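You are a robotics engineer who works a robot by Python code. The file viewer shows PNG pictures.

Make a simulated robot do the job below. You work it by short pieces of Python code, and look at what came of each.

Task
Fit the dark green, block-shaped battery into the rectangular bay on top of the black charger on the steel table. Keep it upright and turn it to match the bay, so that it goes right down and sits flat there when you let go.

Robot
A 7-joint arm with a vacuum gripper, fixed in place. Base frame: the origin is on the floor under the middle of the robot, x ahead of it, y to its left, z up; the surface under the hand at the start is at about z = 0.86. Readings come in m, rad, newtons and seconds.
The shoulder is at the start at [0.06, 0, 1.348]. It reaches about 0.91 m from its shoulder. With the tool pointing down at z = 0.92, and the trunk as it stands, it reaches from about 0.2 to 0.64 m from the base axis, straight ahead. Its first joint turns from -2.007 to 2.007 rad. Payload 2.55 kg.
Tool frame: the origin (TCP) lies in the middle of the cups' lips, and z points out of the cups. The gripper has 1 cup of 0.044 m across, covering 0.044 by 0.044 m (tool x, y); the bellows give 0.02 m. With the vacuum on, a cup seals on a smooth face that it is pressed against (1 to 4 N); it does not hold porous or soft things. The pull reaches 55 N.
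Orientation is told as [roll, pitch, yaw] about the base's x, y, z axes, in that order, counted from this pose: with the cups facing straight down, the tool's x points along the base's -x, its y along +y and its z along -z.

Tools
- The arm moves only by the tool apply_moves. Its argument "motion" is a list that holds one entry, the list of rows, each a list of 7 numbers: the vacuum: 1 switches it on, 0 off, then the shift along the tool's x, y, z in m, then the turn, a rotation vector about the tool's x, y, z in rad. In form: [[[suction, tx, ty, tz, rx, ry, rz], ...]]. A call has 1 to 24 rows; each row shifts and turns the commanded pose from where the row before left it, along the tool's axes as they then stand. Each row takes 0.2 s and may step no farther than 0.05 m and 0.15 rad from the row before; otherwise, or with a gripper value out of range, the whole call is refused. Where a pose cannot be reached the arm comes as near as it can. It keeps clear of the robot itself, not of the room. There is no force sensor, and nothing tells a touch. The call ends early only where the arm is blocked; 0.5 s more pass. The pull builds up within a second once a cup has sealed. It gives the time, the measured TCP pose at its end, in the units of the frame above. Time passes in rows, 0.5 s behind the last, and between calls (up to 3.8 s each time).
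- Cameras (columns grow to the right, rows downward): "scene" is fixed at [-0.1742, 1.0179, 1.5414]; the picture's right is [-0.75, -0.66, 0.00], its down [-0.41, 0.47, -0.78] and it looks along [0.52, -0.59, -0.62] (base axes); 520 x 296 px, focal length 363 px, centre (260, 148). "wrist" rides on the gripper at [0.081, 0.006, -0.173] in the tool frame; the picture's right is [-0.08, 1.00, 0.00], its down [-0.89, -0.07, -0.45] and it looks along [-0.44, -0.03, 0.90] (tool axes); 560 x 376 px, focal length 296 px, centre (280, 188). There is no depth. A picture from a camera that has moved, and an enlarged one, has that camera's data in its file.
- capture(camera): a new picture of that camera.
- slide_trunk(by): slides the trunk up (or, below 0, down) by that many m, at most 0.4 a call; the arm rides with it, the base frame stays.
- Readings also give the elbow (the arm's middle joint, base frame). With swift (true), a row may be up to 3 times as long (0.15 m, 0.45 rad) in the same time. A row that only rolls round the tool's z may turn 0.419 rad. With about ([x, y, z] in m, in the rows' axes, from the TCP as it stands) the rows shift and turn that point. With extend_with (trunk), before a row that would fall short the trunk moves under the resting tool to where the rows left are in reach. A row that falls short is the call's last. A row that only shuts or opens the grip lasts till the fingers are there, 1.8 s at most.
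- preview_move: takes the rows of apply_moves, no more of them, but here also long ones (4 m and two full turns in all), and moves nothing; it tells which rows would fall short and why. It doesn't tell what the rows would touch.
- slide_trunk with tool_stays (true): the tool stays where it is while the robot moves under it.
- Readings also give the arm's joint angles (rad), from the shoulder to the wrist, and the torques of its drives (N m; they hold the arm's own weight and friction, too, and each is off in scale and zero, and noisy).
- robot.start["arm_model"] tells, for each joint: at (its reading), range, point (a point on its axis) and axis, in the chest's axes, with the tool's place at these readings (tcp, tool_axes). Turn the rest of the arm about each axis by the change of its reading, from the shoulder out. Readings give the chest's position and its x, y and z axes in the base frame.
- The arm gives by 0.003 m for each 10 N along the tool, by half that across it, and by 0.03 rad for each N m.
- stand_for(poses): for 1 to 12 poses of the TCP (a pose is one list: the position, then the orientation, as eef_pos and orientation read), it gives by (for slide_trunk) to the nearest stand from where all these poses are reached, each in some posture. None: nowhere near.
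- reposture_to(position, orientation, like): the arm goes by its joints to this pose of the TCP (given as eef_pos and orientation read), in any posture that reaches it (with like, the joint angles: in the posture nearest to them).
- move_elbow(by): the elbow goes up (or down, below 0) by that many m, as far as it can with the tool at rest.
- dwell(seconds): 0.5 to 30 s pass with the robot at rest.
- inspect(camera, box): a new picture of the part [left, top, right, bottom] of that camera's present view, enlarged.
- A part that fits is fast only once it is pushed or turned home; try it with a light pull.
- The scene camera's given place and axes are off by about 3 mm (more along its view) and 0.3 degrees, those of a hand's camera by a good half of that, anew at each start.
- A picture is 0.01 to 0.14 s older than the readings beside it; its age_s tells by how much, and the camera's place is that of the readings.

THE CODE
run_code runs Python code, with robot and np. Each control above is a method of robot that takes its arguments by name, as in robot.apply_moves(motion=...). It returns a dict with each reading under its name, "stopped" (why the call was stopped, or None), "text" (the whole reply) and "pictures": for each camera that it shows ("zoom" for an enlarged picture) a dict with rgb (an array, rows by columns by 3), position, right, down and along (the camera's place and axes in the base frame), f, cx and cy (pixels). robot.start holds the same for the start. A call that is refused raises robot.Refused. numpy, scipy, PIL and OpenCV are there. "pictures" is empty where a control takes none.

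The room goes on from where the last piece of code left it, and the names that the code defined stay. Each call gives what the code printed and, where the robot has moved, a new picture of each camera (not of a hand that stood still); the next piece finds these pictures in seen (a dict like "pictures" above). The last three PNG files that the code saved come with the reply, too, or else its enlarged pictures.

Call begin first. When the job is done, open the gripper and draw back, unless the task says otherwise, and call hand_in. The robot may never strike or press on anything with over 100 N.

Request:
begin()

```text
The code runs in /workdir/runs/start0.
time_s: 0.0
eef_pos: [0.1425, 0.2932, 1.2027]
orientation: [-0.001, -0.001, 0.0]
joint angles: [-1.292, 0.01, 0.026, 2.267, 0.0, 0.838, 1.29]
joint torques: [0.39, -7.29, -5.84, -5.15, -0.11, -0.06, 0.06]
elbow: [0.0733, 0.0423, 1.6606]
trunk travel left (down, up): [-0.9, 0.09]
chest position: [-0.0014, 0.002, 1.3477]
chest axes: [[1.0, 0.0004, 0.0005], [-0.0004, 1.0, -0.002], [-0.0005, 0.002, 1.0]]
at 0 s; pictures: scene, wrist
```

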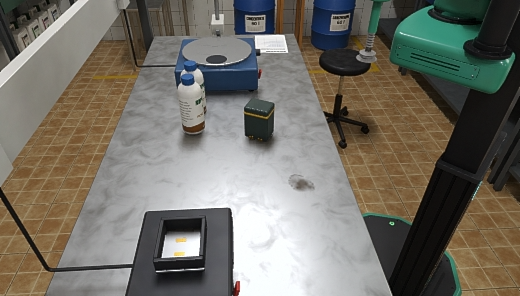

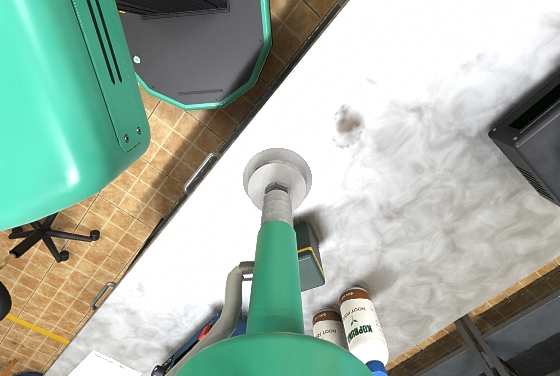

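```python
from PIL import Image
s=robot.start
for k,v in s.items():
    if k!='pictures': print(k, v)
for c,p in s['pictures'].items():
    print(c,{k:v for k,v in p.items() if k!='rgb'})
r=robot.inspect(camera='scene',box=[215,85,305,150]); z1=r['pictures']['zoom']; print(r['text'])
Image.fromarray(z1['rgb']).save('z1.png')
r=robot.inspect(camera='scene',box=[115,196,255,296]); z2=r['pictures']['zoom']
Image.fromarray(z2['rgb']).save('z2.png')
print({k:v for k,v in z2.items() if k!='rgb'}, z2['rgb'].shape)
```

```text
stopped None
text time_s: 0.0
eef_pos: [0.1425, 0.2932, 1.2027]
orientation: [-0.001, -0.001, 0.0]
joint angles: [-1.292, 0.01, 0.026, 2.267, 0.0, 0.838, 1.29]
joint torques: [0.39, -7.29, -5.84, -5.15, -0.11, -0.06, 0.06]
elbow: [0.0733, 0.0423, 1.6606]
trunk travel left (down, up): [-0.9, 0.09]
chest position: [-0.0014, 0.002, 1.3477]
chest axes: [[1.0, 0.0004, 0.0005], [-0.0004, 1.0, -0.002], [-0.0005, 0.002, 1.0]]
time_s 0.0
eef_pos [0.1425, 0.2932, 1.2027]
orientation [-0.001, -0.001, 0.0]
joint angles [-1.292, 0.01, 0.026, 2.267, 0.0, 0.838, 1.29]
joint torques [0.39, -7.29, -5.84, -5.15, -0.11, -0.06, 0.06]
elbow [0.0733, 0.0423, 1.6606]
trunk travel left (down, up) [-0.9, 0.09]
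chest position [-0.0014, 0.002, 1.3477]
chest axes [[1.0, 0.0004, 0.0005], [-0.0004, 1.0, -0.002], [-0.0005, 0.002, 1.0]]
arm_model {'at': [-1.29067, 0.01012, 0.02618, 2.26718, 0.00035, 0.83723, 1.29015], 'range': [[-1.95477, 1.95477], [-0.31416, 2.70526], [-0.45379, 1.65806], [0.03491, 2.56563], [-2.86234, 2.86234], [-2.00713, 0.95993], [-3.00197, 3.00197]], 'point': [[0.0606, -0.0025, -0.0998], [0.0606, -0.0027, 0.0002], [0.0611, -0.0014, 0.1571], [0.0727, 0.0381, 0.3126], [0.1, 0.1334, 0.2717], [0.1442, 0.2874, 0.1281], [0.1441, 0.2876, 0.0581]], 'axis': [[-0.0005, 0.002, -1.0], [-0.961, 0.2764, 0.001], [-0.961, 0.2764, 0.001], [-0.961, 0.2764, 0.001], [0.2052, 0.7158, -0.6675], [-0.961, 0.2767, 0.0013], [-0.0005, 0.0029, -1.0]], 'slides': [False, False, False, False, False, False, False], 'tcp': [0.144, 0.2882, -0.1449], 'tool_axes': [[-1.0, -0.0004, 0.0005], [-0.0004, 1.0, 0.0029], [-0.0005, 0.0029, -1.0]]}
scene {'position': array([-0.1742,  1.0179,  1.5414]), 'right': array([-0.753, -0.658,  0.   ]), 'down': array([-0.408 ,  0.4668, -0.7846]), 'along': array([ 0.5163, -0.5908, -0.62  ]), 'f': 363.2, 'cx': 260.0, 'cy': 148.0, 'age_s': 0.086}
wrist {'position': array([0.0617, 0.2991, 1.3742]), 'right': array([ 0.0761,  0.9971, -0.0016]), 'down': array([ 0.892 , -0.0674,  0.447 ]), 'along': array([ 0.4455, -0.0355, -0.8946]), 'f': 296.0, 'cx': 280.0, 'cy': 188.0, 'age_s': 0.032}
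4.55 times; it has an f, cx and cy of its own
{'position': array([-0.1742,  1.0179,  1.5414]), 'right': array([-0.753, -0.658,  0.   ]), 'down': array([-0.408 ,  0.4668, -0.7846]), 'along': array([ 0.5163, -0.5908, -0.62  ]), 'f': 1075.2, 'cx': 482.0, 'cy': -142.1, 'age_s': 0.086} (296, 520, 3)
at 0 s; pictures: z1.png, z2.png
```

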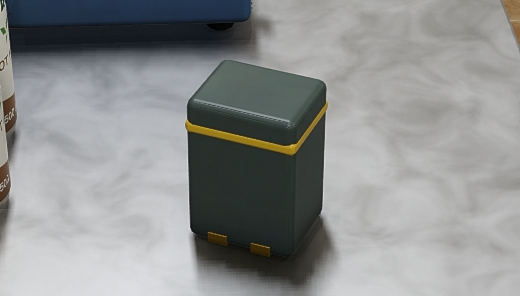

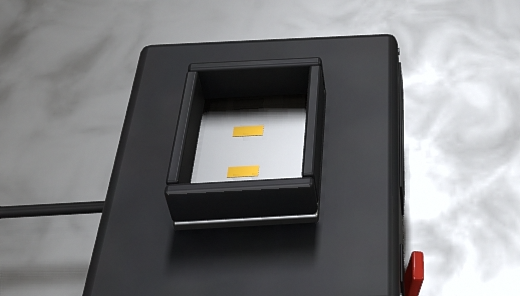

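```python
from scipy.spatial.transform import Rotation as Rot
import cv2
def ray(p,u,v):
    d=p['along']+p['right']*(u-p['cx'])/p['f']+p['down']*(v-p['cy'])/p['f']
    return np.array(p['position']),d/np.linalg.norm(d)
def onz(p,u,v,z):
    o,d=ray(p,u,v); return o+d*(z-o[2])/d[2]
def proj(p,X):
    X=np.array(X)-p['position']; z=X@p['along']
    return np.stack([p['cx']+p['f']*(X@p['right'])/z,p['cy']+p['f']*(X@p['down'])/z],-1)
def tri(obs):
    A=np.zeros((3,3));b=np.zeros(3)
    for p,u,v in obs:
        o,d=ray(p,u,v);M=np.eye(3)-np.outer(d,d);A+=M;b+=M@o
    X=np.linalg.solve(A,b)
    return X,[ (proj(p,X)-[u,v]).round(1) for p,u,v in obs]
np.set_printoptions(precision=4,suppress=True)
S0=s['pictures']['scene'];W0=s['pictures']['wrist']
print('bat bottom',[onz(z1,*q,0.86) for q in [(191,233),(291,260),(322,213)]])
for z in (0.94,0.95,0.96,0.97):
    print(z,[onz(z1,*q,z) for q in [(188,100),(296,126),(326,83),(224,60)]])
for z in (0.92,0.95,0.98):
    print(z,[onz(z2,*q,z) for q in [(190,62),(322,58),(314,183),(165,190)]])
print('table edge',[onz(S0,*q,0.86) for q in [(290,36),(392,295),(145,40),(52,295)]])
r=robot.inspect(camera='wrist',box=[440,60,560,220]); z3=r['pictures']['zoom']
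Image.fromarray(z3['rgb']).save('z1.png')
r=robot.inspect(camera='wrist',box=[260,200,380,320]); z4=r['pictures']['zoom']
Image.fromarray(z4['rgb']).save('z2.png')
```

```text
bat bottom [array([0.4689, 0.3547, 0.86  ]), array([0.3968, 0.3326, 0.86  ]), array([0.4156, 0.2767, 0.86  ])]
0.94 [array([0.4994, 0.3219, 0.94  ]), array([0.4227, 0.2983, 0.94  ]), array([0.4424, 0.2426, 0.94  ]), array([0.5167, 0.2661, 0.94  ])]
0.95 [array([0.4882, 0.3335, 0.95  ]), array([0.4128, 0.3103, 0.95  ]), array([0.4322, 0.2555, 0.95  ]), array([0.5052, 0.2786, 0.95  ])]
0.96 [array([0.477 , 0.3451, 0.96  ]), array([0.4028, 0.3222, 0.96  ]), array([0.4219, 0.2684, 0.96  ]), array([0.4938, 0.2911, 0.96  ])]
0.97 [array([0.4658, 0.3566, 0.97  ]), array([0.3929, 0.3342, 0.97  ]), array([0.4117, 0.2813, 0.97  ]), array([0.4823, 0.3036, 0.97  ])]
0.92 [array([0.3457, 0.7565, 0.92  ]), array([0.2739, 0.6885, 0.92  ]), array([0.1959, 0.7665, 0.92  ]), array([0.267 , 0.8359, 0.92  ])]
0.95 [array([0.3206, 0.7691, 0.95  ]), array([0.2523, 0.7044, 0.95  ]), array([0.1781, 0.7786, 0.95  ]), array([0.2457, 0.8447, 0.95  ])]
0.98 [array([0.2955, 0.7817, 0.98  ]), array([0.2307, 0.7203, 0.98  ]), array([0.1602, 0.7908, 0.98  ]), array([0.2244, 0.8534, 0.98  ])]
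table edge [array([ 0.871 , -0.4044,  0.86  ]), array([-0.1179,  0.552 ,  0.86  ]), array([1.3695, 0.0994, 0.86  ]), array([0.3944, 0.9997, 0.86  ])]
at 0 s; pictures: z1.png, z2.png
```

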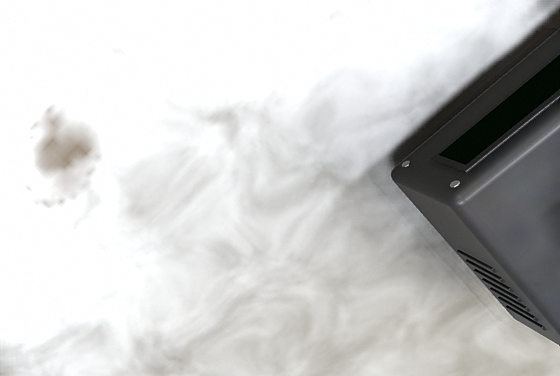

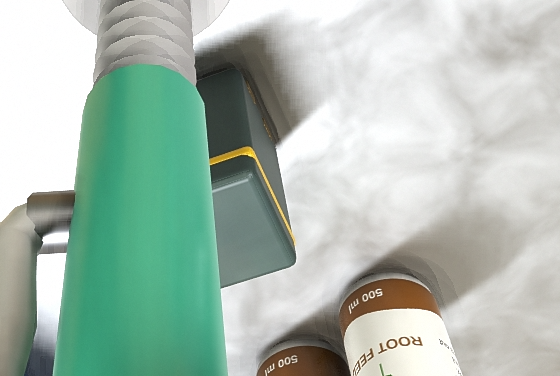

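```python
R0=np.diag([-1.,1,-1])
def Rof(o): return Rot.from_euler('xyz',o).as_matrix()@R0
def oof(R): return Rot.from_matrix(R@R0.T).as_euler('xyz')
for yaw in (0,0.4,0.8,1.2,1.6,2.4,-0.8):
    print(yaw, robot.stand_for(poses=[[0.24,0.78,1.02,0,0,yaw],[0.24,0.78,1.14,0,0,yaw],[0.44,0.32,0.96,0,0,yaw],[0.44,0.32,1.14,0,0,yaw]])['text'])
```

```text
0 by: None
0.4 by: None
0.8 by: None
1.2 by: None
1.6 by: None
2.4 by: None
-0.8 by: None
at 0 s; pictures: scene, wrist
```

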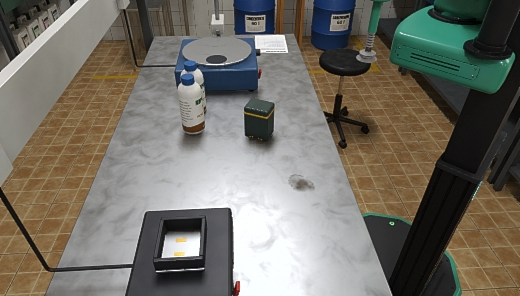

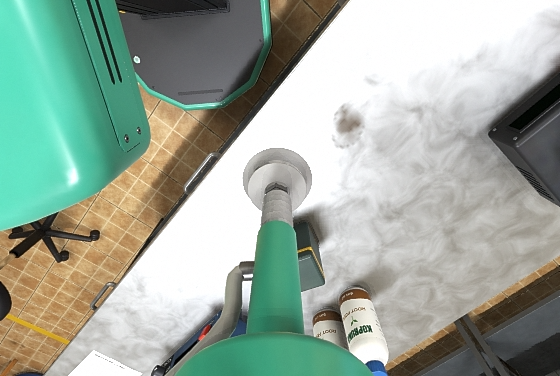

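```python
for P in ([0.44,0.32,0.96],[0.44,0.32,1.14],[0.24,0.78,1.02],[0.24,0.78,1.14],[0.22,0.74,1.02],[0.2,0.7,1.02],[0.2,0.7,1.14],[0.2,0.65,1.02]):
    print(P, [robot.stand_for(poses=[P+[0,0,yaw]])['text'] for yaw in (0,1.2)])
print(tri([(S0,301,182),(W0,348,124)]))
print(tri([(z1,296,126),(z4,250,172)]))
print(tri([(z1,188,100),(z4,297,262)]))
print(tri([(z2,392,38),(z3,457,203)]))
```

```text
[0.44, 0.32, 0.96] ['by: 0.0', 'by: 0.0']
[0.44, 0.32, 1.14] ['by: 0.0', 'by: 0.0']
[0.24, 0.78, 1.02] ['by: None', 'by: None']
[0.24, 0.78, 1.14] ['by: None', 'by: None']
[0.22, 0.74, 1.02] ['by: None', 'by: None']
[0.2, 0.7, 1.02] ['by: None', 'by: None']
[0.2, 0.7, 1.14] ['by: None', 'by: None']
[0.2, 0.65, 1.02] ['by: None', 'by: None']
(array([0.2063, 0.4083, 0.861 ]), [array([1.5, 0.9]), array([0.8, 2.6])])
(array([0.4002, 0.3258, 0.9632]), [array([-0.5, -0.5]), array([-0.2, -0.9])])
(array([0.4699, 0.3515, 0.9648]), [array([1. , 1.5]), array([0.3, 1.9])])
(array([0.2359, 0.6502, 0.9373]), [array([0.6, 0.5]), array([0.2, 0.8])])
at 0 s; pictures: scene, wrist
```

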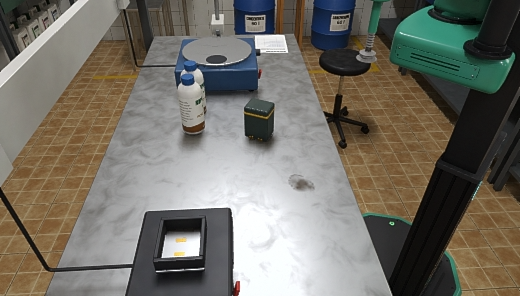

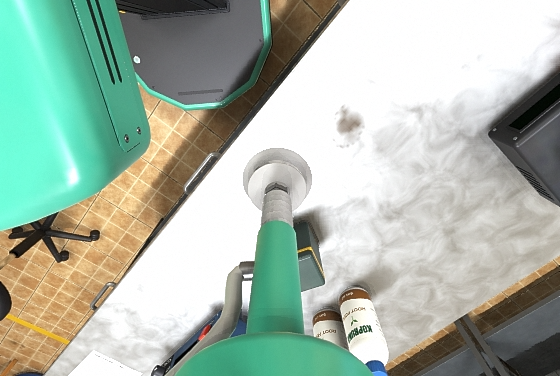

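```python
from scipy.optimize import least_squares
am=s['arm_model']; q0=np.array(am['at']); rng=np.array(am['range']); JP=np.array(am['point']); JA=np.array(am['axis']); JA/=np.linalg.norm(JA,axis=1)[:,None]
T0R=Rot.from_matrix(np.array(am['tool_axes']).T).as_matrix(); T0p=np.array(am['tcp'])
def fk(q,chestz=1.3477,pts=False):
    R=np.eye(3);t=np.zeros(3);out=[]
    for i in range(7):
        out.append(R@JP[i]+t)
        Ri=Rot.from_rotvec(JA[i]*(q[i]-q0[i])).as_matrix()
        t=R@(JP[i]-Ri@JP[i])+t; R=R@Ri
    c=np.array([-0.0014,0.002,chestz])
    if pts: return np.array(out+[R@T0p+t])+c
    return R@T0p+t+c,R@T0R
def ik(p,R,chestz,qi):
    def f(q):
        a,b=fk(q,chestz); return np.r_[a-p,0.3*Rot.from_matrix(b@R.T).as_rotvec(),0.002*(q-qi)]
    r=least_squares(f,np.clip(qi,rng[:,0]+1e-3,rng[:,1]-1e-3),bounds=(rng[:,0],rng[:,1]))
    return r.x,np.linalg.norm(r.fun[:6])
def Rtool(az,tilt,roll=0):
    # tilt from straight down towards azimuth az; roll=0: camera on upper/outer side
    az,tilt,roll=np.radians([az,tilt,roll])
    h=np.array([np.cos(az),np.sin(az),0]);z=h*np.sin(tilt)+np.array([0,0,-1.])*np.cos(tilt)
    x=h*np.cos(tilt)+np.array([0,0,1.])*np.sin(tilt)
    return np.c_[x,np.cross(z,x),z]@Rot.from_rotvec([0,0,roll]).as_matrix()
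def iks(p,R,cz,n=12):
    rs=np.random.RandomState(0);sol=[]
    for i in range(n):
        qi=np.array([-1.0,0.6,0.5,1.0,rs.uniform(-2.8,2.8),rs.uniform(-1.9,.9),rs.uniform(-3,3)])
        q,e=ik(np.array(p),R,cz,qi)
        if e<2e-3 and not any(np.abs(q[4:]-x[4:]).max()<0.7 for x in sol): sol.append(q)
    return sol
print(fk(q0))
for cz in (1.348,1.25,1.15,1.05):
    for z in (1.0,1.08):
        print(cz,z,[q.round(2) for q in iks([0.207,0.765,z],Rtool(45,90),cz)])
for z in (1.0,1.08):
    print(robot.stand_for(poses=[[0.207,0.765,z]+list(oof(Rtool(45,90)))])['text'])
print('blue',[onz(S0,*q,0.86) for q in [(258,95),(178,95)]],'bottles',onz(S0,194,130,0.86))
```

```text
(array([0.1426, 0.2902, 1.2028]), array([[-1.    , -0.0004, -0.0005],
       [-0.0004,  1.    ,  0.0029],
       [ 0.0005,  0.0029, -1.    ]]))
1.348 1.0 []
1.348 1.08 [array([-1.65,  1.86,  0.  ,  0.29,  1.13, -1.  ,  2.28]), array([-1.65,  1.97, -0.03,  0.13, -1.96,  0.96, -0.96])]
1.25 1.0 [array([-1.65,  1.68,  0.21,  0.28,  1.12, -1.01,  2.31]), array([-1.65,  1.77,  0.26,  0.03, -1.95,  0.96, -0.96])]
1.25 1.08 [array([-1.65,  1.25,  0.53,  0.4 ,  1.12, -1.01,  2.31]), array([-1.65,  1.29,  0.71,  0.06, -1.95,  0.96, -0.96])]
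1.15 1.0 [array([-1.65,  1.18,  0.57,  0.43,  1.12, -1.01,  2.3 ]), array([-1.65,  1.19,  0.76,  0.11, -1.95,  0.96, -0.96])]
1.15 1.08 [array([-1.65,  0.94,  0.62,  0.54,  1.16, -0.98,  2.23]), array([-1.65,  0.92,  0.73,  0.41, -1.95,  0.96, -0.96])]
1.05 1.0 [array([-1.65,  0.89,  0.62,  0.57,  1.18, -0.97,  2.2 ]), array([-1.65,  0.88,  0.67,  0.51, -1.95,  0.96, -0.96])]
1.05 1.08 [array([-1.65,  0.76,  0.57,  0.64,  1.26, -0.93,  2.07]), array([-1.65,  0.82,  0.37,  0.83, -1.92,  0.94, -1.01])]
solution.py:74: UserWarning: Gimbal lock detected. Setting third angle to zero since it is not possible to uniquely determine all angles.
by: -0.3
by: -0.2
blue [array([0.6076, 0.1346, 0.86  ]), array([0.8312, 0.33  , 0.86  ])] bottles [0.6154 0.4382 0.86  ]
at 0 s; pictures: scene, wrist
```

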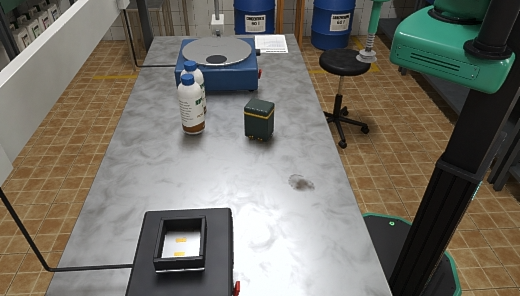

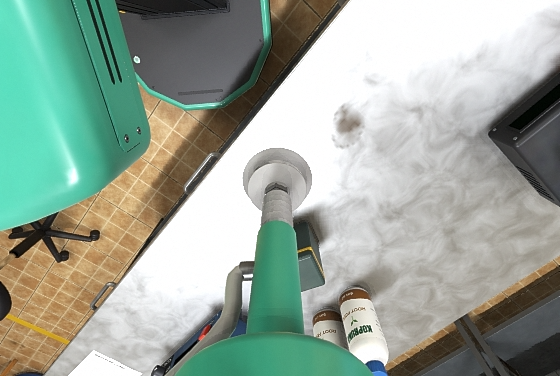

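```python
import warnings; warnings.filterwarnings('ignore')
st={'last':s,'vac':0}
def cur():
    r=st['last']; return np.array(r['eef_pos']),Rof(r['orientation'])
def rows_to(p0,Ra,p1,Rb,step=0.04,astep=0.12,vac=None):
    vac=st['vac'] if vac is None else vac
    rv=Rot.from_matrix(Ra.T@Rb).as_rotvec(); d=np.array(p1)-p0
    n=int(max(1,np.ceil(np.linalg.norm(d)/step),np.ceil(np.linalg.norm(rv)/astep)))
    rows=[];R=Ra.copy()
    for i in range(n):
        rows.append([vac]+list(map(float,R.T@d/n))+list(map(float,rv/n))); R=R@Rot.from_rotvec(rv/n).as_matrix()
    return rows
def show(r):
    print('t',r['time_s'],'p',r['eef_pos'],'z-ax',Rof(r['orientation'])[:,2].round(3),'x-ax',Rof(r['orientation'])[:,0].round(3),'q',r['joint angles'],'chest z',r['chest position'][2],'stopped',r['stopped'])
def run(rows,**kw):
    for i in range(0,len(rows),24):
        r=robot.apply_moves(motion=[rows[i:i+24]],**kw); st['last']=r
        if r['stopped']: print(r['text']); break
    show(r); return r
def goto(p,R=None,step=0.04,astep=0.12,preview=False,**kw):
    p0,Ra=cur(); R=Ra if R is None else R
    rows=rows_to(p0,Ra,p,R,step,astep)
    if preview:
        print(robot.preview_move(motion=[rows[:24]])['text'],len(rows)); return
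    return run(rows,**kw)
def cap(c): return robot.capture(camera=c)['pictures'][c]
def zoom(c,box,name=None):
    z=robot.inspect(camera=c,box=[int(b) for b in box])['pictures']['zoom']
    if name: Image.fromarray(z['rgb']).save(name)
    return z
Rl=Rtool(78,45,-30); pl=np.array([0.20,0.72,1.15])
print([q.round(2) for q in iks(pl,Rl,1.348)])
Rl2=Rtool(78,45,30)
print([q.round(2) for q in iks(pl,Rl2,1.348)])
goto(pl,Rl,astep=0.14,preview=True)
goto(pl,Rl2,astep=0.14,preview=True)
```

```text
[array([-1.38,  0.66,  0.6 ,  0.88, -0.07,  0.21,  2.7 ])]
[array([-1.38,  0.78,  0.31,  1.12, -0.12,  0.15, -2.48])]
every row is in reach 11
would fall short: row 17 (row 17: joint 7 at its end (1 is at the shoulder); short by 0.022 m and 0.122 rad; another posture of the arm reaches the last pose; with extend_with the robot looks for a place from which the rows are in reach) 17
at 0 s; pictures: scene, wrist
```

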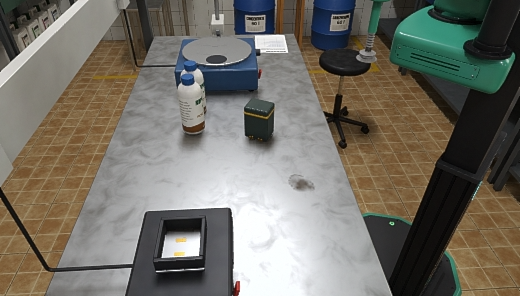

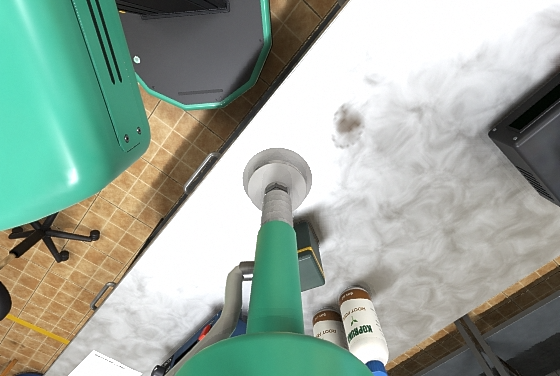

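```python
r=goto(pl,Rl,astep=0.12)
```

```text
t 3.9 p [0.2032, 0.7171, 1.1474] z-ax [ 0.149  0.693 -0.706] x-ax [-0.362  0.702  0.613] q [-1.377, 0.92, -0.054, 1.398, -0.113, 0.089, 2.744] chest z 1.3484 stopped None
at 4 s; pictures: scene, wrist
```

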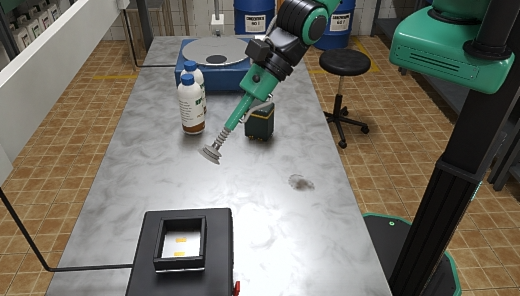

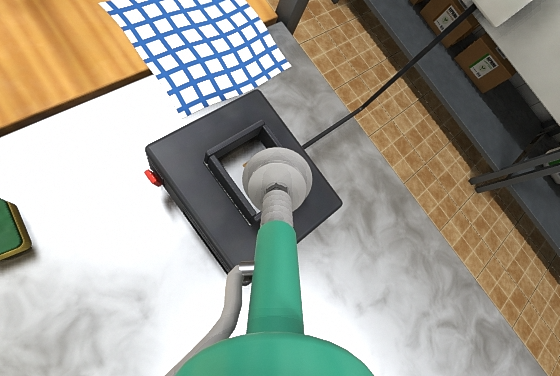

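```python
WA=seen['wrist']
zg=zoom('scene',[180,0,350,175],'g.png')
Rl=Rtool(78,42,-30)
goto([0.29,0.73,1.09],Rl,preview=True)
r=goto([0.29,0.73,1.09],Rl)
WB=cap('wrist'); c=proj(WB,[0.228,0.786,0.96]); print(c,WB['position'])
ZB=zoom('wrist',[c[0]-90,c[1]-70,c[0]+90,c[1]+70],'zb.png')
```

```text
every row is in reach 3
t 5.0 p [0.2889, 0.7308, 1.0921] z-ax [ 0.138  0.654 -0.744] x-ax [-0.354  0.734  0.579] q [-1.236, 1.175, -0.075, 1.075, 0.351, 0.251, 2.185] chest z 1.3484 stopped None
[194.2993 149.9645] [0.2439 0.6798 1.2704]
at 5 s; pictures: scene, wrist, g.png, zb.png
```

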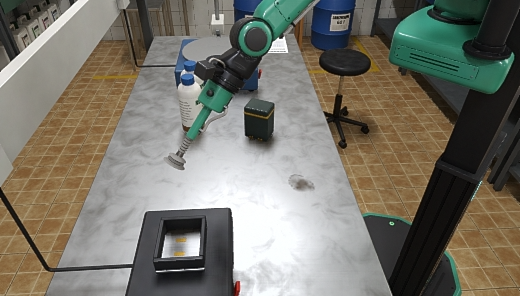

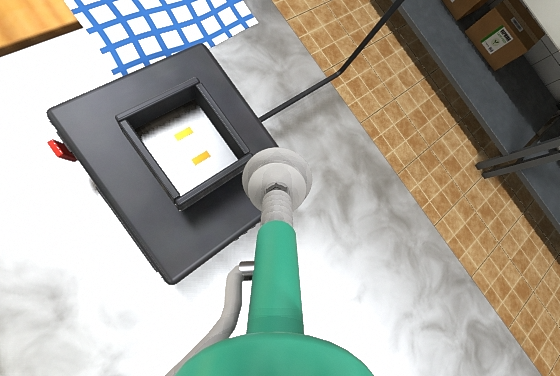

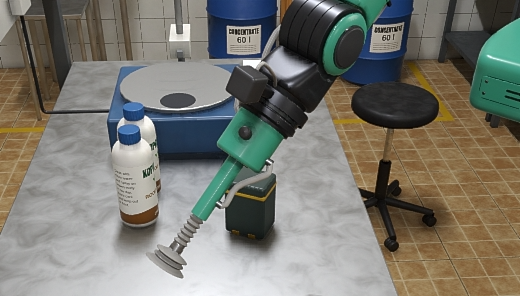

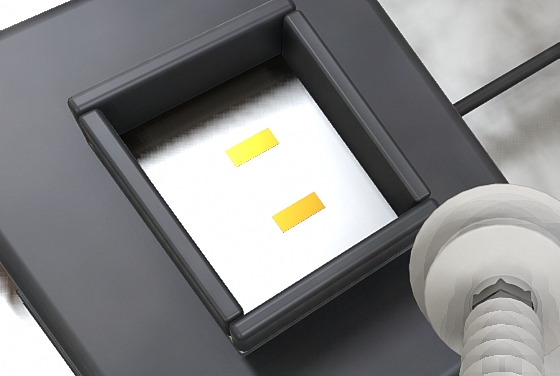

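```python
c=proj(WB,[0.228,0.786,0.96])
ZS=zoom('scene',[138,208,222,280],'zs.png')
Rl=Rtool(78,45,-30)
goto([0.25,0.75,1.12],Rl)
goto([0.135,0.77,1.08],Rl,preview=True)
r=goto([0.135,0.77,1.08],Rl)
WC=cap('wrist'); c=proj(WC,[0.228,0.786,0.96]); print(c,WC['position'])
ZC=zoom('wrist',[c[0]-100,c[1]-80,c[0]+100,c[1]+80],'zc.png')
```

```text
t 6.8 p [0.2492, 0.753, 1.1203] z-ax [ 0.149  0.692 -0.706] x-ax [-0.363  0.703  0.612] q [-1.312, 1.131, -0.084, 1.115, 0.171, 0.194, 2.416] chest z 1.3484 stopped None
every row is in reach 4
t 8.9 p [0.1345, 0.7674, 1.0807] z-ax [ 0.147  0.691 -0.708] x-ax [-0.363  0.704  0.611] q [-1.51, 0.894, 0.674, 0.485, -0.33, 0.325, 3.037] chest z 1.3275 stopped None
[328.6526 211.1269] [0.0858 0.7055 1.2544]
at 9 s; pictures: scene, wrist, zs.png, zc.png
```

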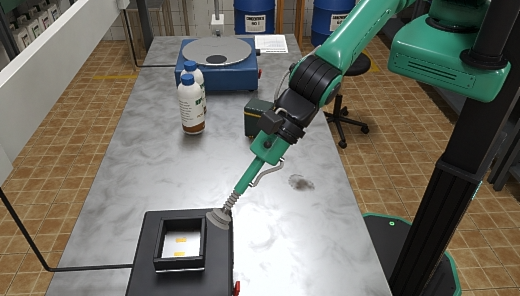

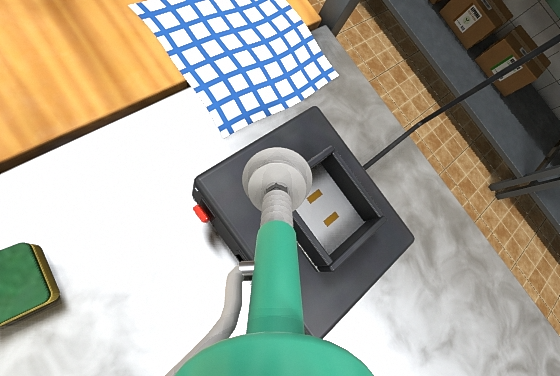

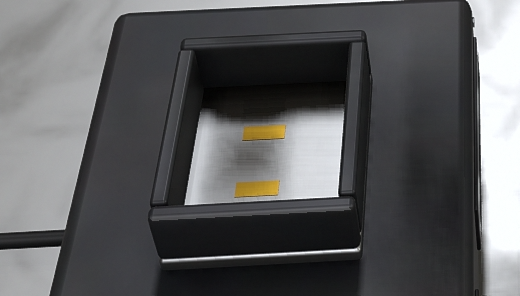

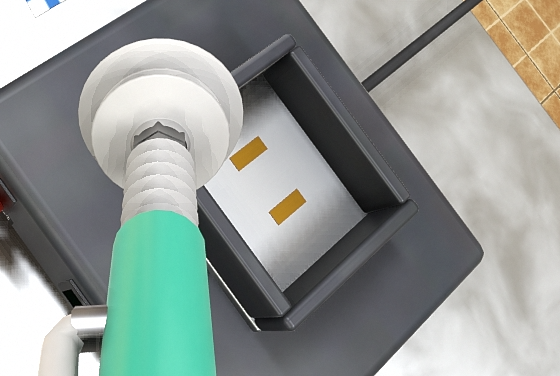

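```python
from scipy import ndimage as ndi
def pads(p):
    a=p['rgb'].astype(int); m=(a[...,0]-a[...,2]>60)&(a[...,1]-a[...,2]>35)&(a[...,0]>110)
    l,n=ndi.label(m); out=[]
    for i in range(1,n+1):
        yy,xx=np.nonzero(l==i)
        if 300<len(xx)<2500: out.append((round(xx.mean()+.5,1),round(yy.mean()+.5,1),len(xx)))
    return out
for p in (ZB,ZC,ZS): print(pads(p), p['f'],p['cx'],p['cy'])
def big(p,name,k=2,pts=None,lines=None,gamma=0.6):
    a=(255*(p['rgb']/255.)**gamma).astype(np.uint8)
    a=cv2.resize(a,None,fx=k,fy=k,interpolation=cv2.INTER_CUBIC)
    if lines is not None:
        for L in lines:
            u=proj(p,np.array(L))*k-0.5
            cv2.polylines(a,[(u*16).round().astype(np.int32)],False,(255,0,0),1,cv2.LINE_AA,4)
    Image.fromarray(a).save(name)
big(ZB,'a.png');big(ZC,'b.png');big(ZS,'c.png')
```

```text
[(np.float64(252.3), np.float64(147.3), 992), (np.float64(298.5), np.float64(212.1), 1001)] 794.9 511.0 292.7
[(np.float64(248.4), np.float64(153.6), 579), (np.float64(287.6), np.float64(207.0), 585)] 695.5 167.2 133.9
[(np.float64(264.4), np.float64(132.6), 555), (np.float64(257.2), np.float64(188.7), 622)] 1493.3 588.9 -246.7
at 9 s; pictures: a.png, b.png, c.png
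```

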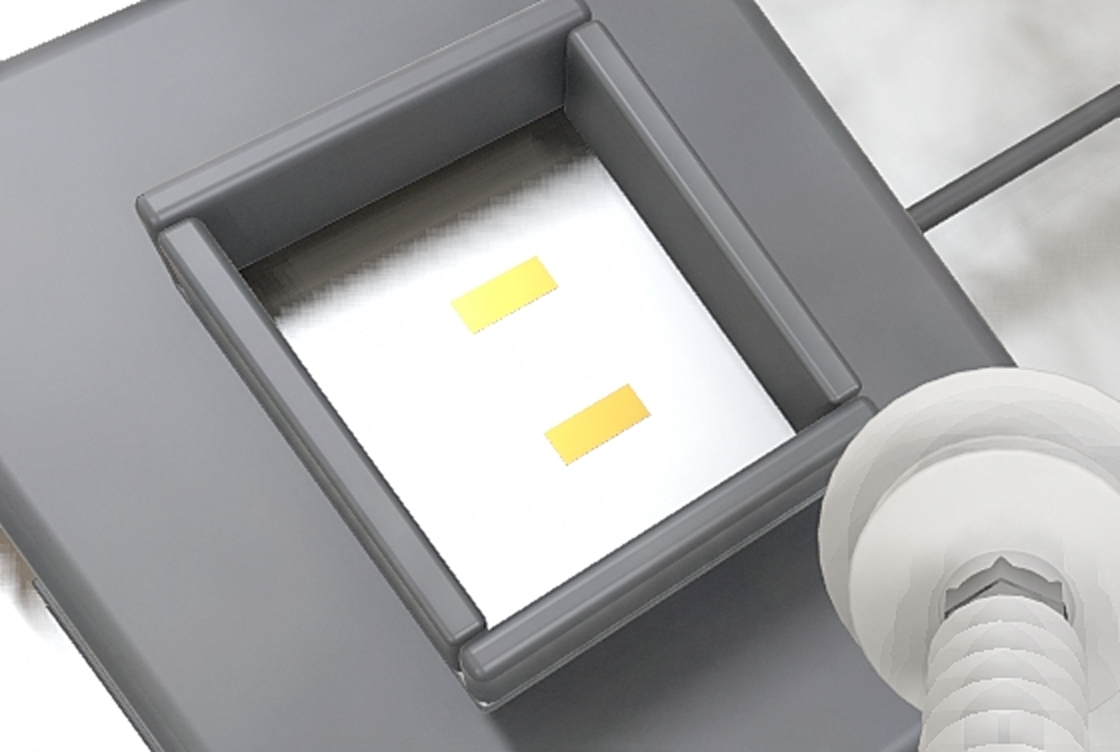

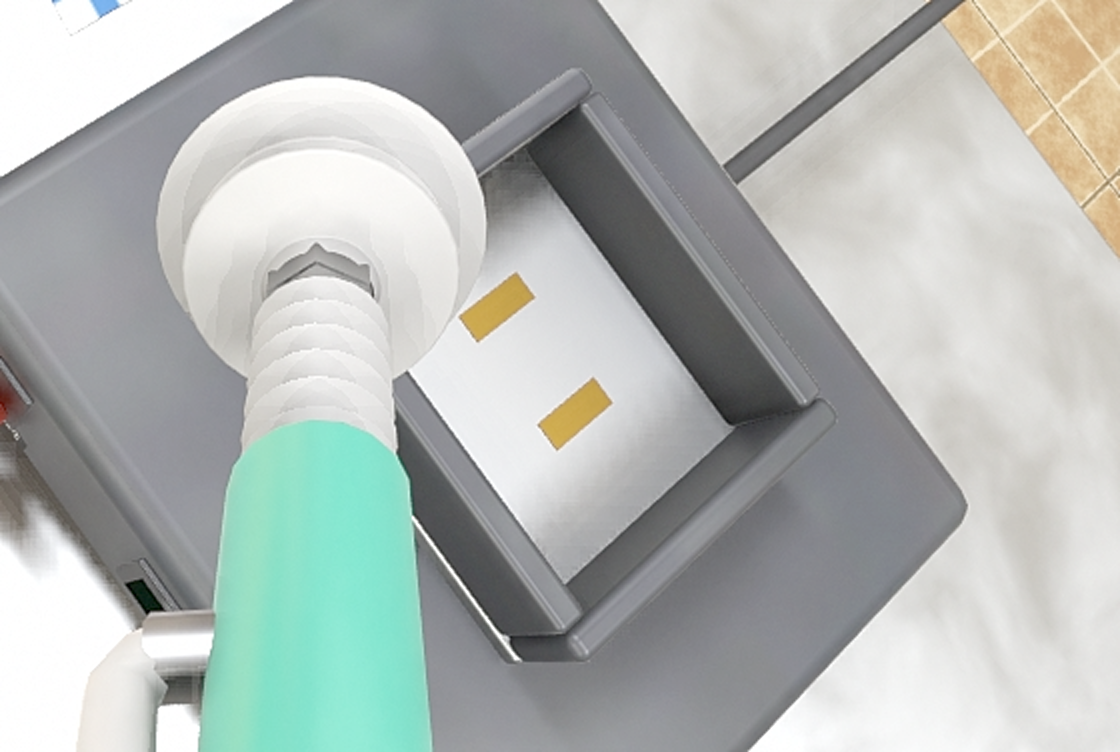

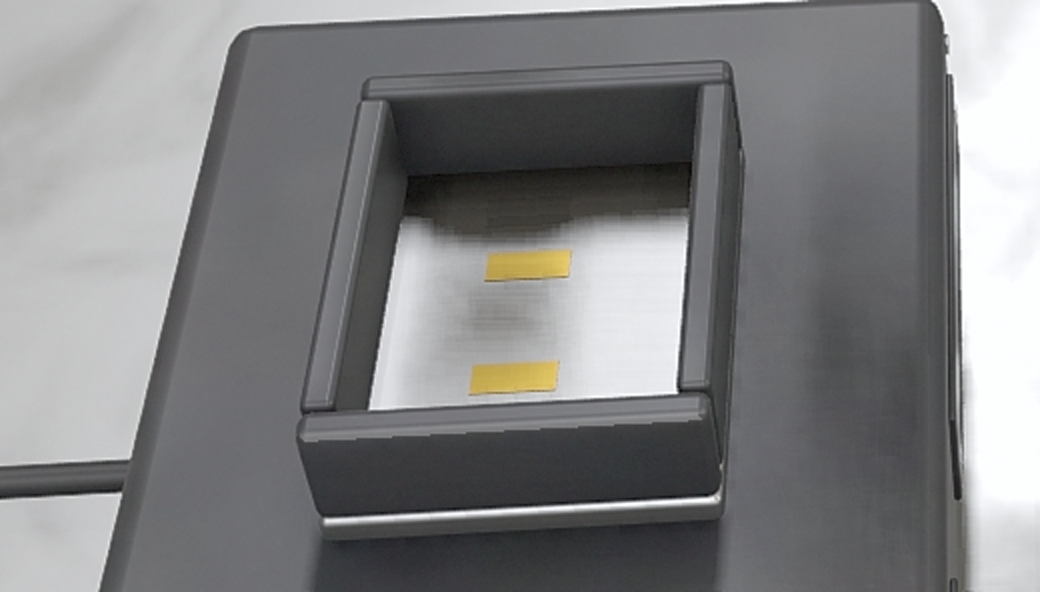

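```python
P1=tri([(ZB,252.3,147.3),(ZC,248.4,153.6),(ZS,257.2,188.7)]);P2=tri([(ZB,298.5,212.1),(ZC,287.6,207.0),(ZS,264.4,132.6)])
print(P1,P2)
print('wrist only',tri([(ZB,252.3,147.3),(ZC,248.4,153.6)]),tri([(ZB,298.5,212.1),(ZC,287.6,207.0)]))
# floor corners
print('far-left floor',tri([(ZB,564/2,106/2),(ZC,527/2,148/2)]))
print('far-right floor',tri([(ZC,731/2,426/2),(ZS,408/2,177/2)]))
print('top far-left',tri([(ZB,570/2,36/2),(ZC,582/2,106/2),(ZS,334/2,408/2)]))
print('top far-right',tri([(ZB,836/2,402/2),(ZC,806/2,405/2),(ZS,386/2,101/2)]))
print('top near-right',tri([(ZB,484/2,622/2),(ZC,580/2,610/2),(ZS,699/2,87/2)]))
print('top near-left',tri([(ZB,198/2,220/2),(ZS,680/2,390/2)]))
```

```text
(array([0.2141, 0.8034, 0.9537]), [array([1.6, 0.8]), array([ 3.7, -2.6]), array([5.2, 1.9])]) (array([0.2368, 0.7807, 0.9534]), [array([1.8, 0.8]), array([ 3.4, -2.6]), array([4.9, 1.8])])
wrist only (array([0.2132, 0.8032, 0.952 ]), [array([-0.7,  2.2]), array([ 0.6, -1.8])]) (array([0.2359, 0.7803, 0.9522]), [array([-0.7,  2.1]), array([ 0.6, -1.7])])
far-left floor (array([0.2167, 0.8453, 0.9551]), [array([-0.8,  2.8]), array([ 0.9, -2.2])])
far-right floor (array([0.2807, 0.7841, 0.953 ]), [array([ 4. , -0.5]), array([2.9, 2.7])])
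top far-left (array([0.218 , 0.8457, 0.984 ]), [array([1.1, 1. ]), array([ 2.8, -2.1]), array([3.6, 1.7])])
top far-right (array([0.2796, 0.7851, 0.9839]), [array([1.6, 1.1]), array([ 2.5, -2.3]), array([3.5, 1.6])])
top near-right (array([0.2258, 0.7318, 0.9836]), [array([2.6, 0.1]), array([ 3.9, -2.9]), array([5.6, 1.5])])
top near-left (array([0.1654, 0.7931, 0.9848]), [array([ 2.8, -1.7]), array([ 2.5, -0.1])])
at 9 s; pictures: none, as the robot has not moved
```

```python
goto([0.15,0.70,1.17],Rtool(78,42,-35))
Rd=lambda yaw: Rof([0,0,np.radians(yaw)])
goto([0.30,0.40,1.16],Rd(20),preview=True)
goto([0.30,0.40,1.16],Rd(20))
goto([0.37,0.27,1.10],Rd(100),preview=True)
goto([0.37,0.27,1.10],Rd(100))
WD=cap('wrist'); c=proj(WD,[0.445,0.31,0.92]); print(c,WD['position'])
ZD=zoom('wrist',[c[0]-80,c[1]-70,c[0]+80,c[1]+70]); big(ZD,'a.png',gamma=0.7)
```

```text
t 10.0 p [0.1519, 0.6987, 1.1685] z-ax [ 0.141  0.656 -0.742] x-ax [-0.429  0.715  0.551] q [-1.466, 0.407, 0.826, 0.827, -0.201, 0.353, 2.803] chest z 1.3275 stopped None
every row is in reach 14
t 14.0 p [0.2986, 0.4039, 1.1606] z-ax [-0.003 -0.005 -1.   ] x-ax [-0.938 -0.348  0.005] q [-1.033, 0.229, 0.749, 1.192, 0.003, 0.977, 0.677] chest z 1.3717 stopped None
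every row is in reach 12
t 16.8 p [0.3706, 0.2702, 1.0995] z-ax [-0.002 -0.    -1.   ] x-ax [ 0.178 -0.984  0.   ] q [-0.705, 0.115, 0.88, 1.407, 0.005, 0.74, -1.047] chest z 1.3724 stopped None
[218.2143 144.155 ] [0.3801 0.1874 1.2739]
at 17 s; pictures: scene, wrist, a.png
```

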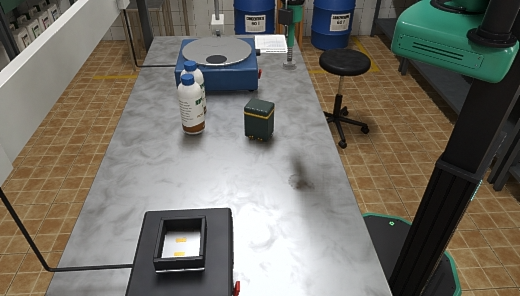

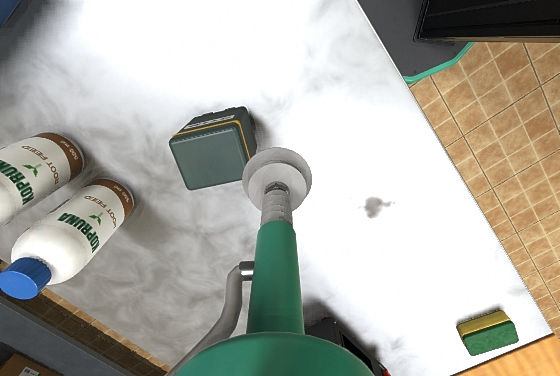

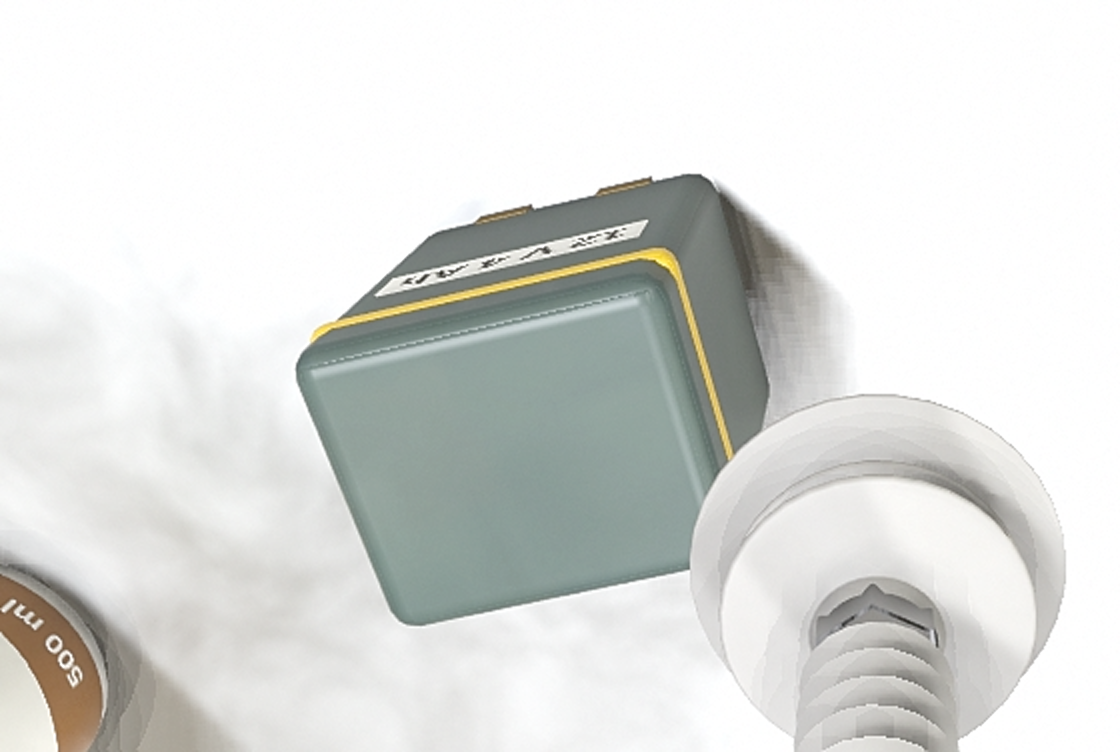

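```python
ZS1=zoom('scene',[222,90,298,148]); 
goto([0.42,0.41,1.08],Rd(100))
WE=cap('wrist'); c=proj(WE,[0.445,0.31,0.95]); print(c,WE['position'])
goto([0.41,0.43,1.10],Rd(110))
WE=cap('wrist'); c=proj(WE,[0.445,0.31,0.95]); print(c,WE['position'])
ZE=zoom('wrist',[c[0]-80,max(0,c[1]-60),c[0]+80,max(0,c[1]-60)+120]); big(ZE,'a.png',gamma=0.7)
big(ZS1,'b.png',gamma=0.7)
```

```text
t 18.0 p [0.4226, 0.4102, 1.0789] z-ax [-0.005 -0.003 -1.   ] x-ax [ 0.167 -0.986  0.002] q [-0.84, 0.7, 0.592, 0.867, 0.007, 0.983, -0.902] chest z 1.373 stopped None
[265.4037  13.2082] [0.4323 0.3305 1.2534]
t 18.9 p [0.4091, 0.4289, 1.0997] z-ax [ 0.005  0.006 -1.   ] x-ax [ 0.34  -0.94  -0.004] q [-0.885, 0.749, 0.391, 1.018, 0.0, 0.974, -1.033] chest z 1.3713 stopped None
[279.6985 -11.9179] [0.4313 0.3502 1.2748]
at 19 s; pictures: scene, wrist, a.png, b.png
```

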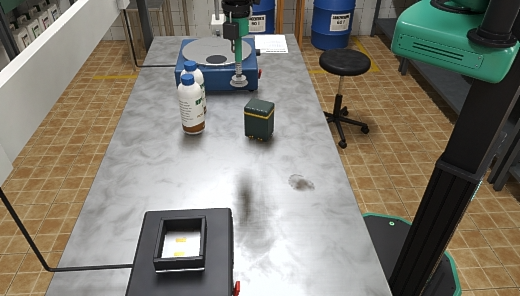

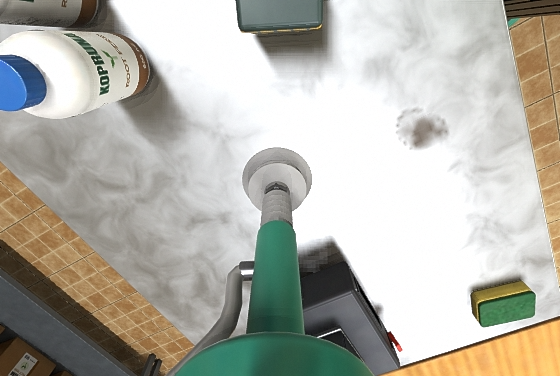

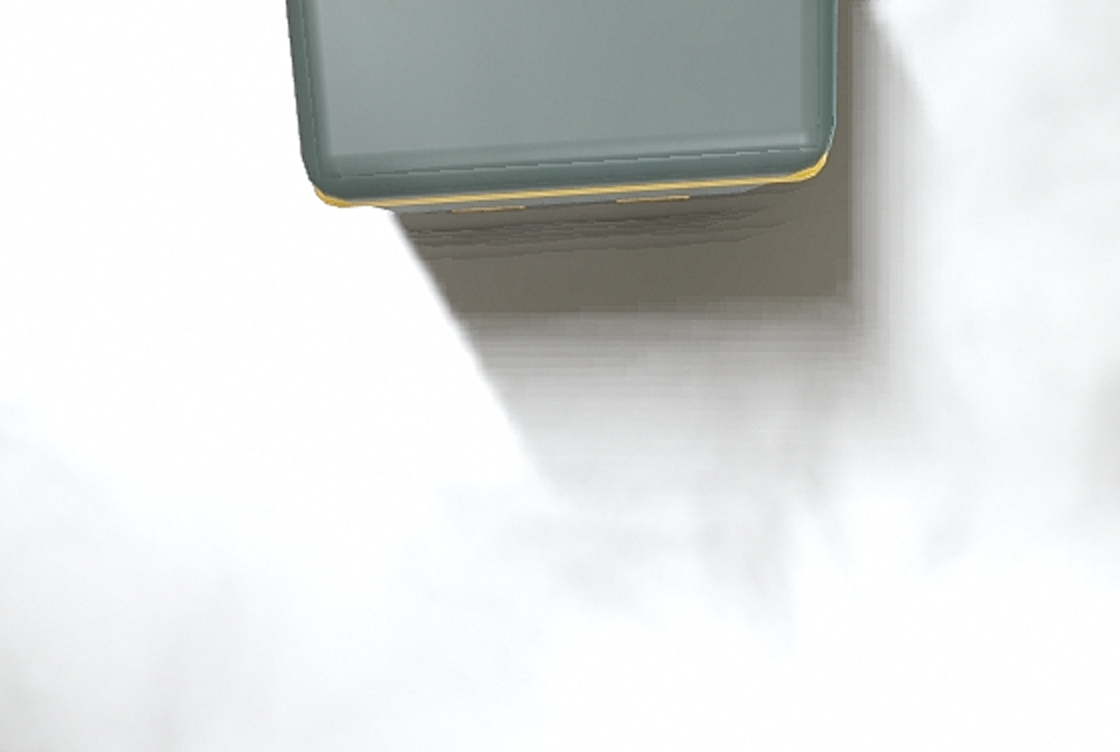

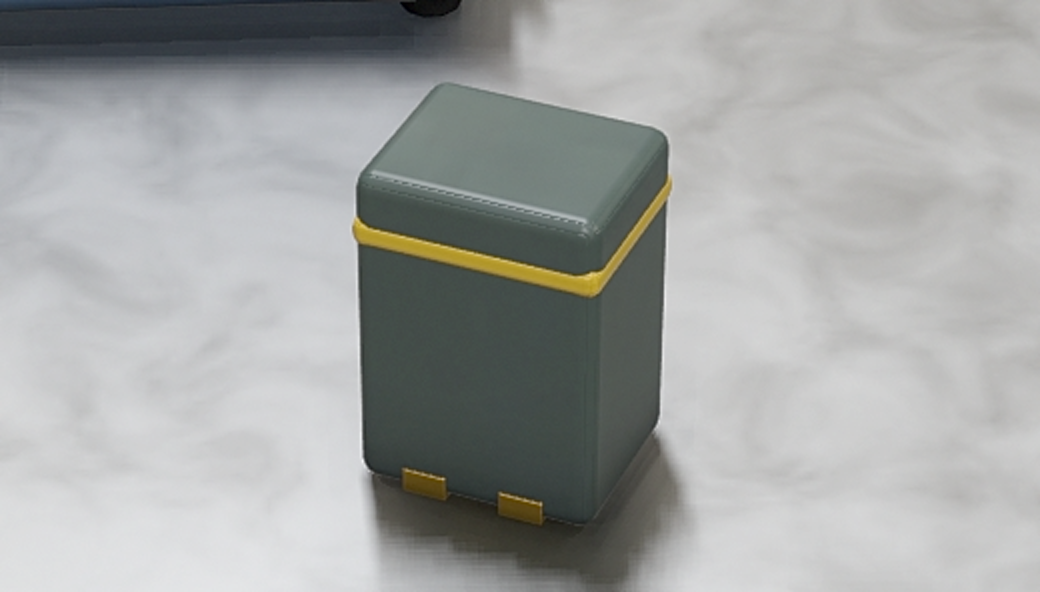

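```python
goto([0.43,0.365,1.08],Rd(110))
st['last']=robot.dwell(seconds=0.5); show(st['last'])
WF=cap('wrist'); c=proj(WF,[0.445,0.31,0.95]); print(c,WF['position'])
ZF=zoom('wrist',[c[0]-80,max(0,c[1]-60),c[0]+80,max(0,c[1]-60)+120]); big(ZF,'a.png',gamma=0.7)
```

```text
t 19.8 p [0.4305, 0.3658, 1.0807] z-ax [ 0.005  0.005 -1.   ] x-ax [ 0.339 -0.941 -0.003] q [-0.775, 0.649, 0.476, 1.152, 0.002, 0.857, -1.145] chest z 1.3713 stopped None
t 20.3 p [0.4306, 0.3654, 1.081] z-ax [ 0.005  0.005 -1.   ] x-ax [ 0.339 -0.941 -0.003] q [-0.777, 0.649, 0.476, 1.152, 0.0, 0.859, -1.143] chest z 1.3713 stopped None
[281.631   69.4274] [0.4519 0.2859 1.2543]
at 20 s; pictures: scene, wrist, a.png
```

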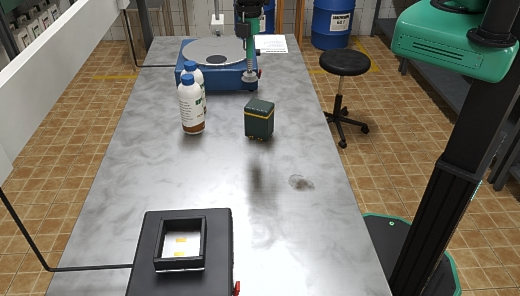

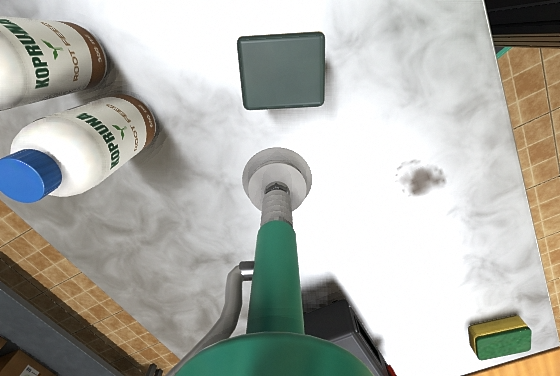

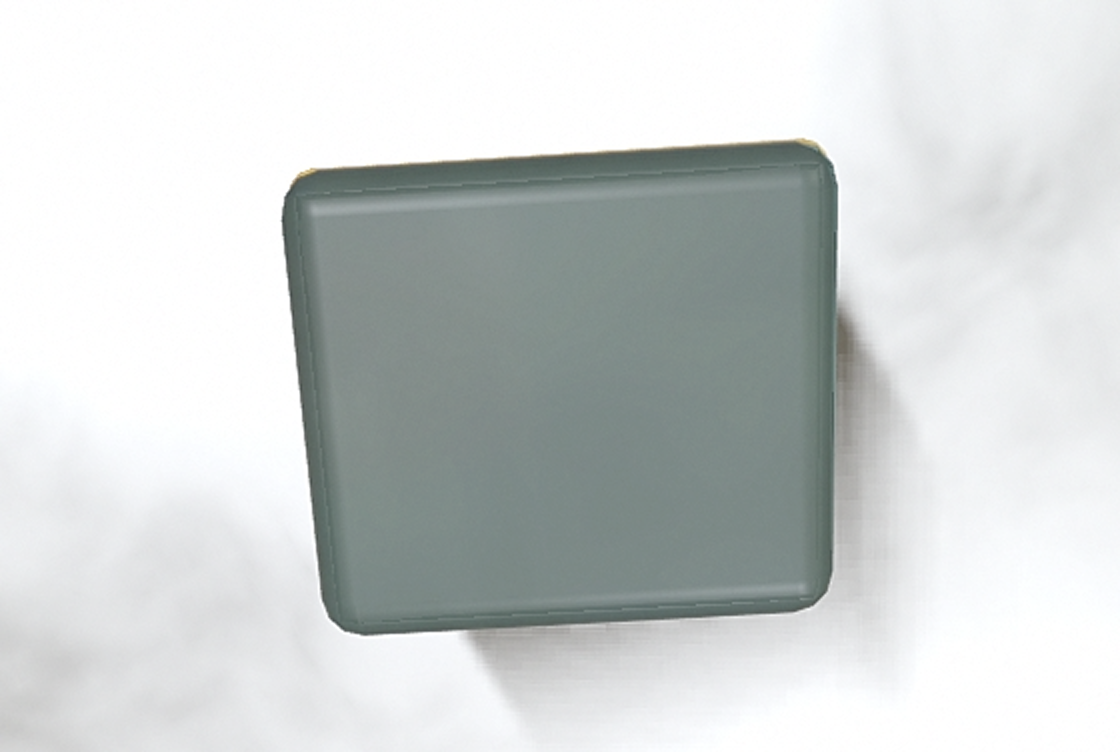

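```python
from scipy.spatial import ConvexHull
def sph(n=300):
    i=np.arange(n)+.5; ph=np.arccos(1-2*i/n); th=np.pi*(1+5**.5)*i
    return np.r_[np.c_[np.cos(th)*np.sin(ph),np.sin(th)*np.sin(ph),np.cos(ph)],np.eye(3),-np.eye(3)]
SP=sph(200)
def rbox(L,Wd,H,r=0.005):
    C=np.array([[sx*(L/2-r),sy*(Wd/2-r),z] for sx in(-1,1) for sy in(-1,1) for z in (r,H-r)])
    return (C[:,None]+r*SP[None]).reshape(-1,3)
def sil(p,X,pts):
    h=ConvexHull(proj(p,X)); return (np.array(pts)@h.equations[:,:2].T+h.equations[:,2]).max(1)
def Rz(a): return Rot.from_euler('z',a).as_matrix()
obs=[(ZF,np.array([(287,250),(320,580),(420,631),(760,613),(833,550),(837,220),(400,166),(750,144)])/2),
     (ZD,np.array([(310,415),(380,585),(450,621),(660,577),(345,315),(425,240),(560,203),(670,178),(730,225),(762,360)])/2),
     (ZE,np.array([(290,30),(300,140),(837,30),(835,110)])/2),
     (ZS1,np.array([(375,159),(425,98),(470,87),(640,124),(359,280),(363,440),(666,240),(660,400),(645,448),(605,502),(475,500),(560,520)])/2)]
def fitf(x):
    X=rbox(x[3],x[4],x[5])@Rz(x[2]).T+[x[0],x[1],x[6]]
    out=[]
    for p,pts in obs:
        Xp=X+(x[7:10] if p is ZS1 else 0)
        dist=np.linalg.norm(X.mean(0)-p['position'])
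        out.append(sil(p,Xp,pts)*dist/p['f']*1000)
    return np.r_[np.concatenate(out),x[7:10]*100,(x[6]-0.86)*200]
rr=least_squares(fitf,[0.445,0.31,0.35,0.08,0.065,0.108,0.86,0,0,0],x_scale=0.01,diff_step=None)
print(rr.x,np.degrees(rr.x[2]),rr.fun.round(1))
B=rr.x.copy()
# band height from the scene view on the front face
def onplane(p,u,v,P0,n):
    o,d=ray(p,u,v); return o+d*((P0-o)@n)/(d@n)
n=Rz(B[2])[:,1]; P0=np.array([B[0],B[1],B[6]])+B[7:10]+n*B[4]/2
for q in [(480,251),(480,269),(424,473),(424,497)]:
    print(q,Rz(B[2]).T@(onplane(ZS1,q[0]/2,q[1]/2,P0,n)-P0))
```

```text
[ 0.4444  0.3119  0.315   0.0772  0.0632  0.1097  0.8623  0.0007  0.0002
 -0.0063] 18.046564075093745 [-0.7 -0.7 -0.1 -0.7  0.9  0.4  0.1  0.8 -0.  -0.3  0.7  0.3 -0.7 -0.2
 -0.2 -0.1  0.8 -0.1  1.1  1.1 -0.7 -0.8 -0.6  0.   0.   0.1 -0.1  0.3
 -0.1 -0.5  0.5 -0.3  0.1 -0.4  0.1  0.  -0.6  0.5]
(480, 251) [-0.0028  0.      0.0938]
(480, 269) [-0.0028  0.      0.0876]
(424, 473) [0.0166 0.     0.0078]
(424, 497) [ 0.0167  0.     -0.0014]
at 20 s; pictures: none, as the robot has not moved
```

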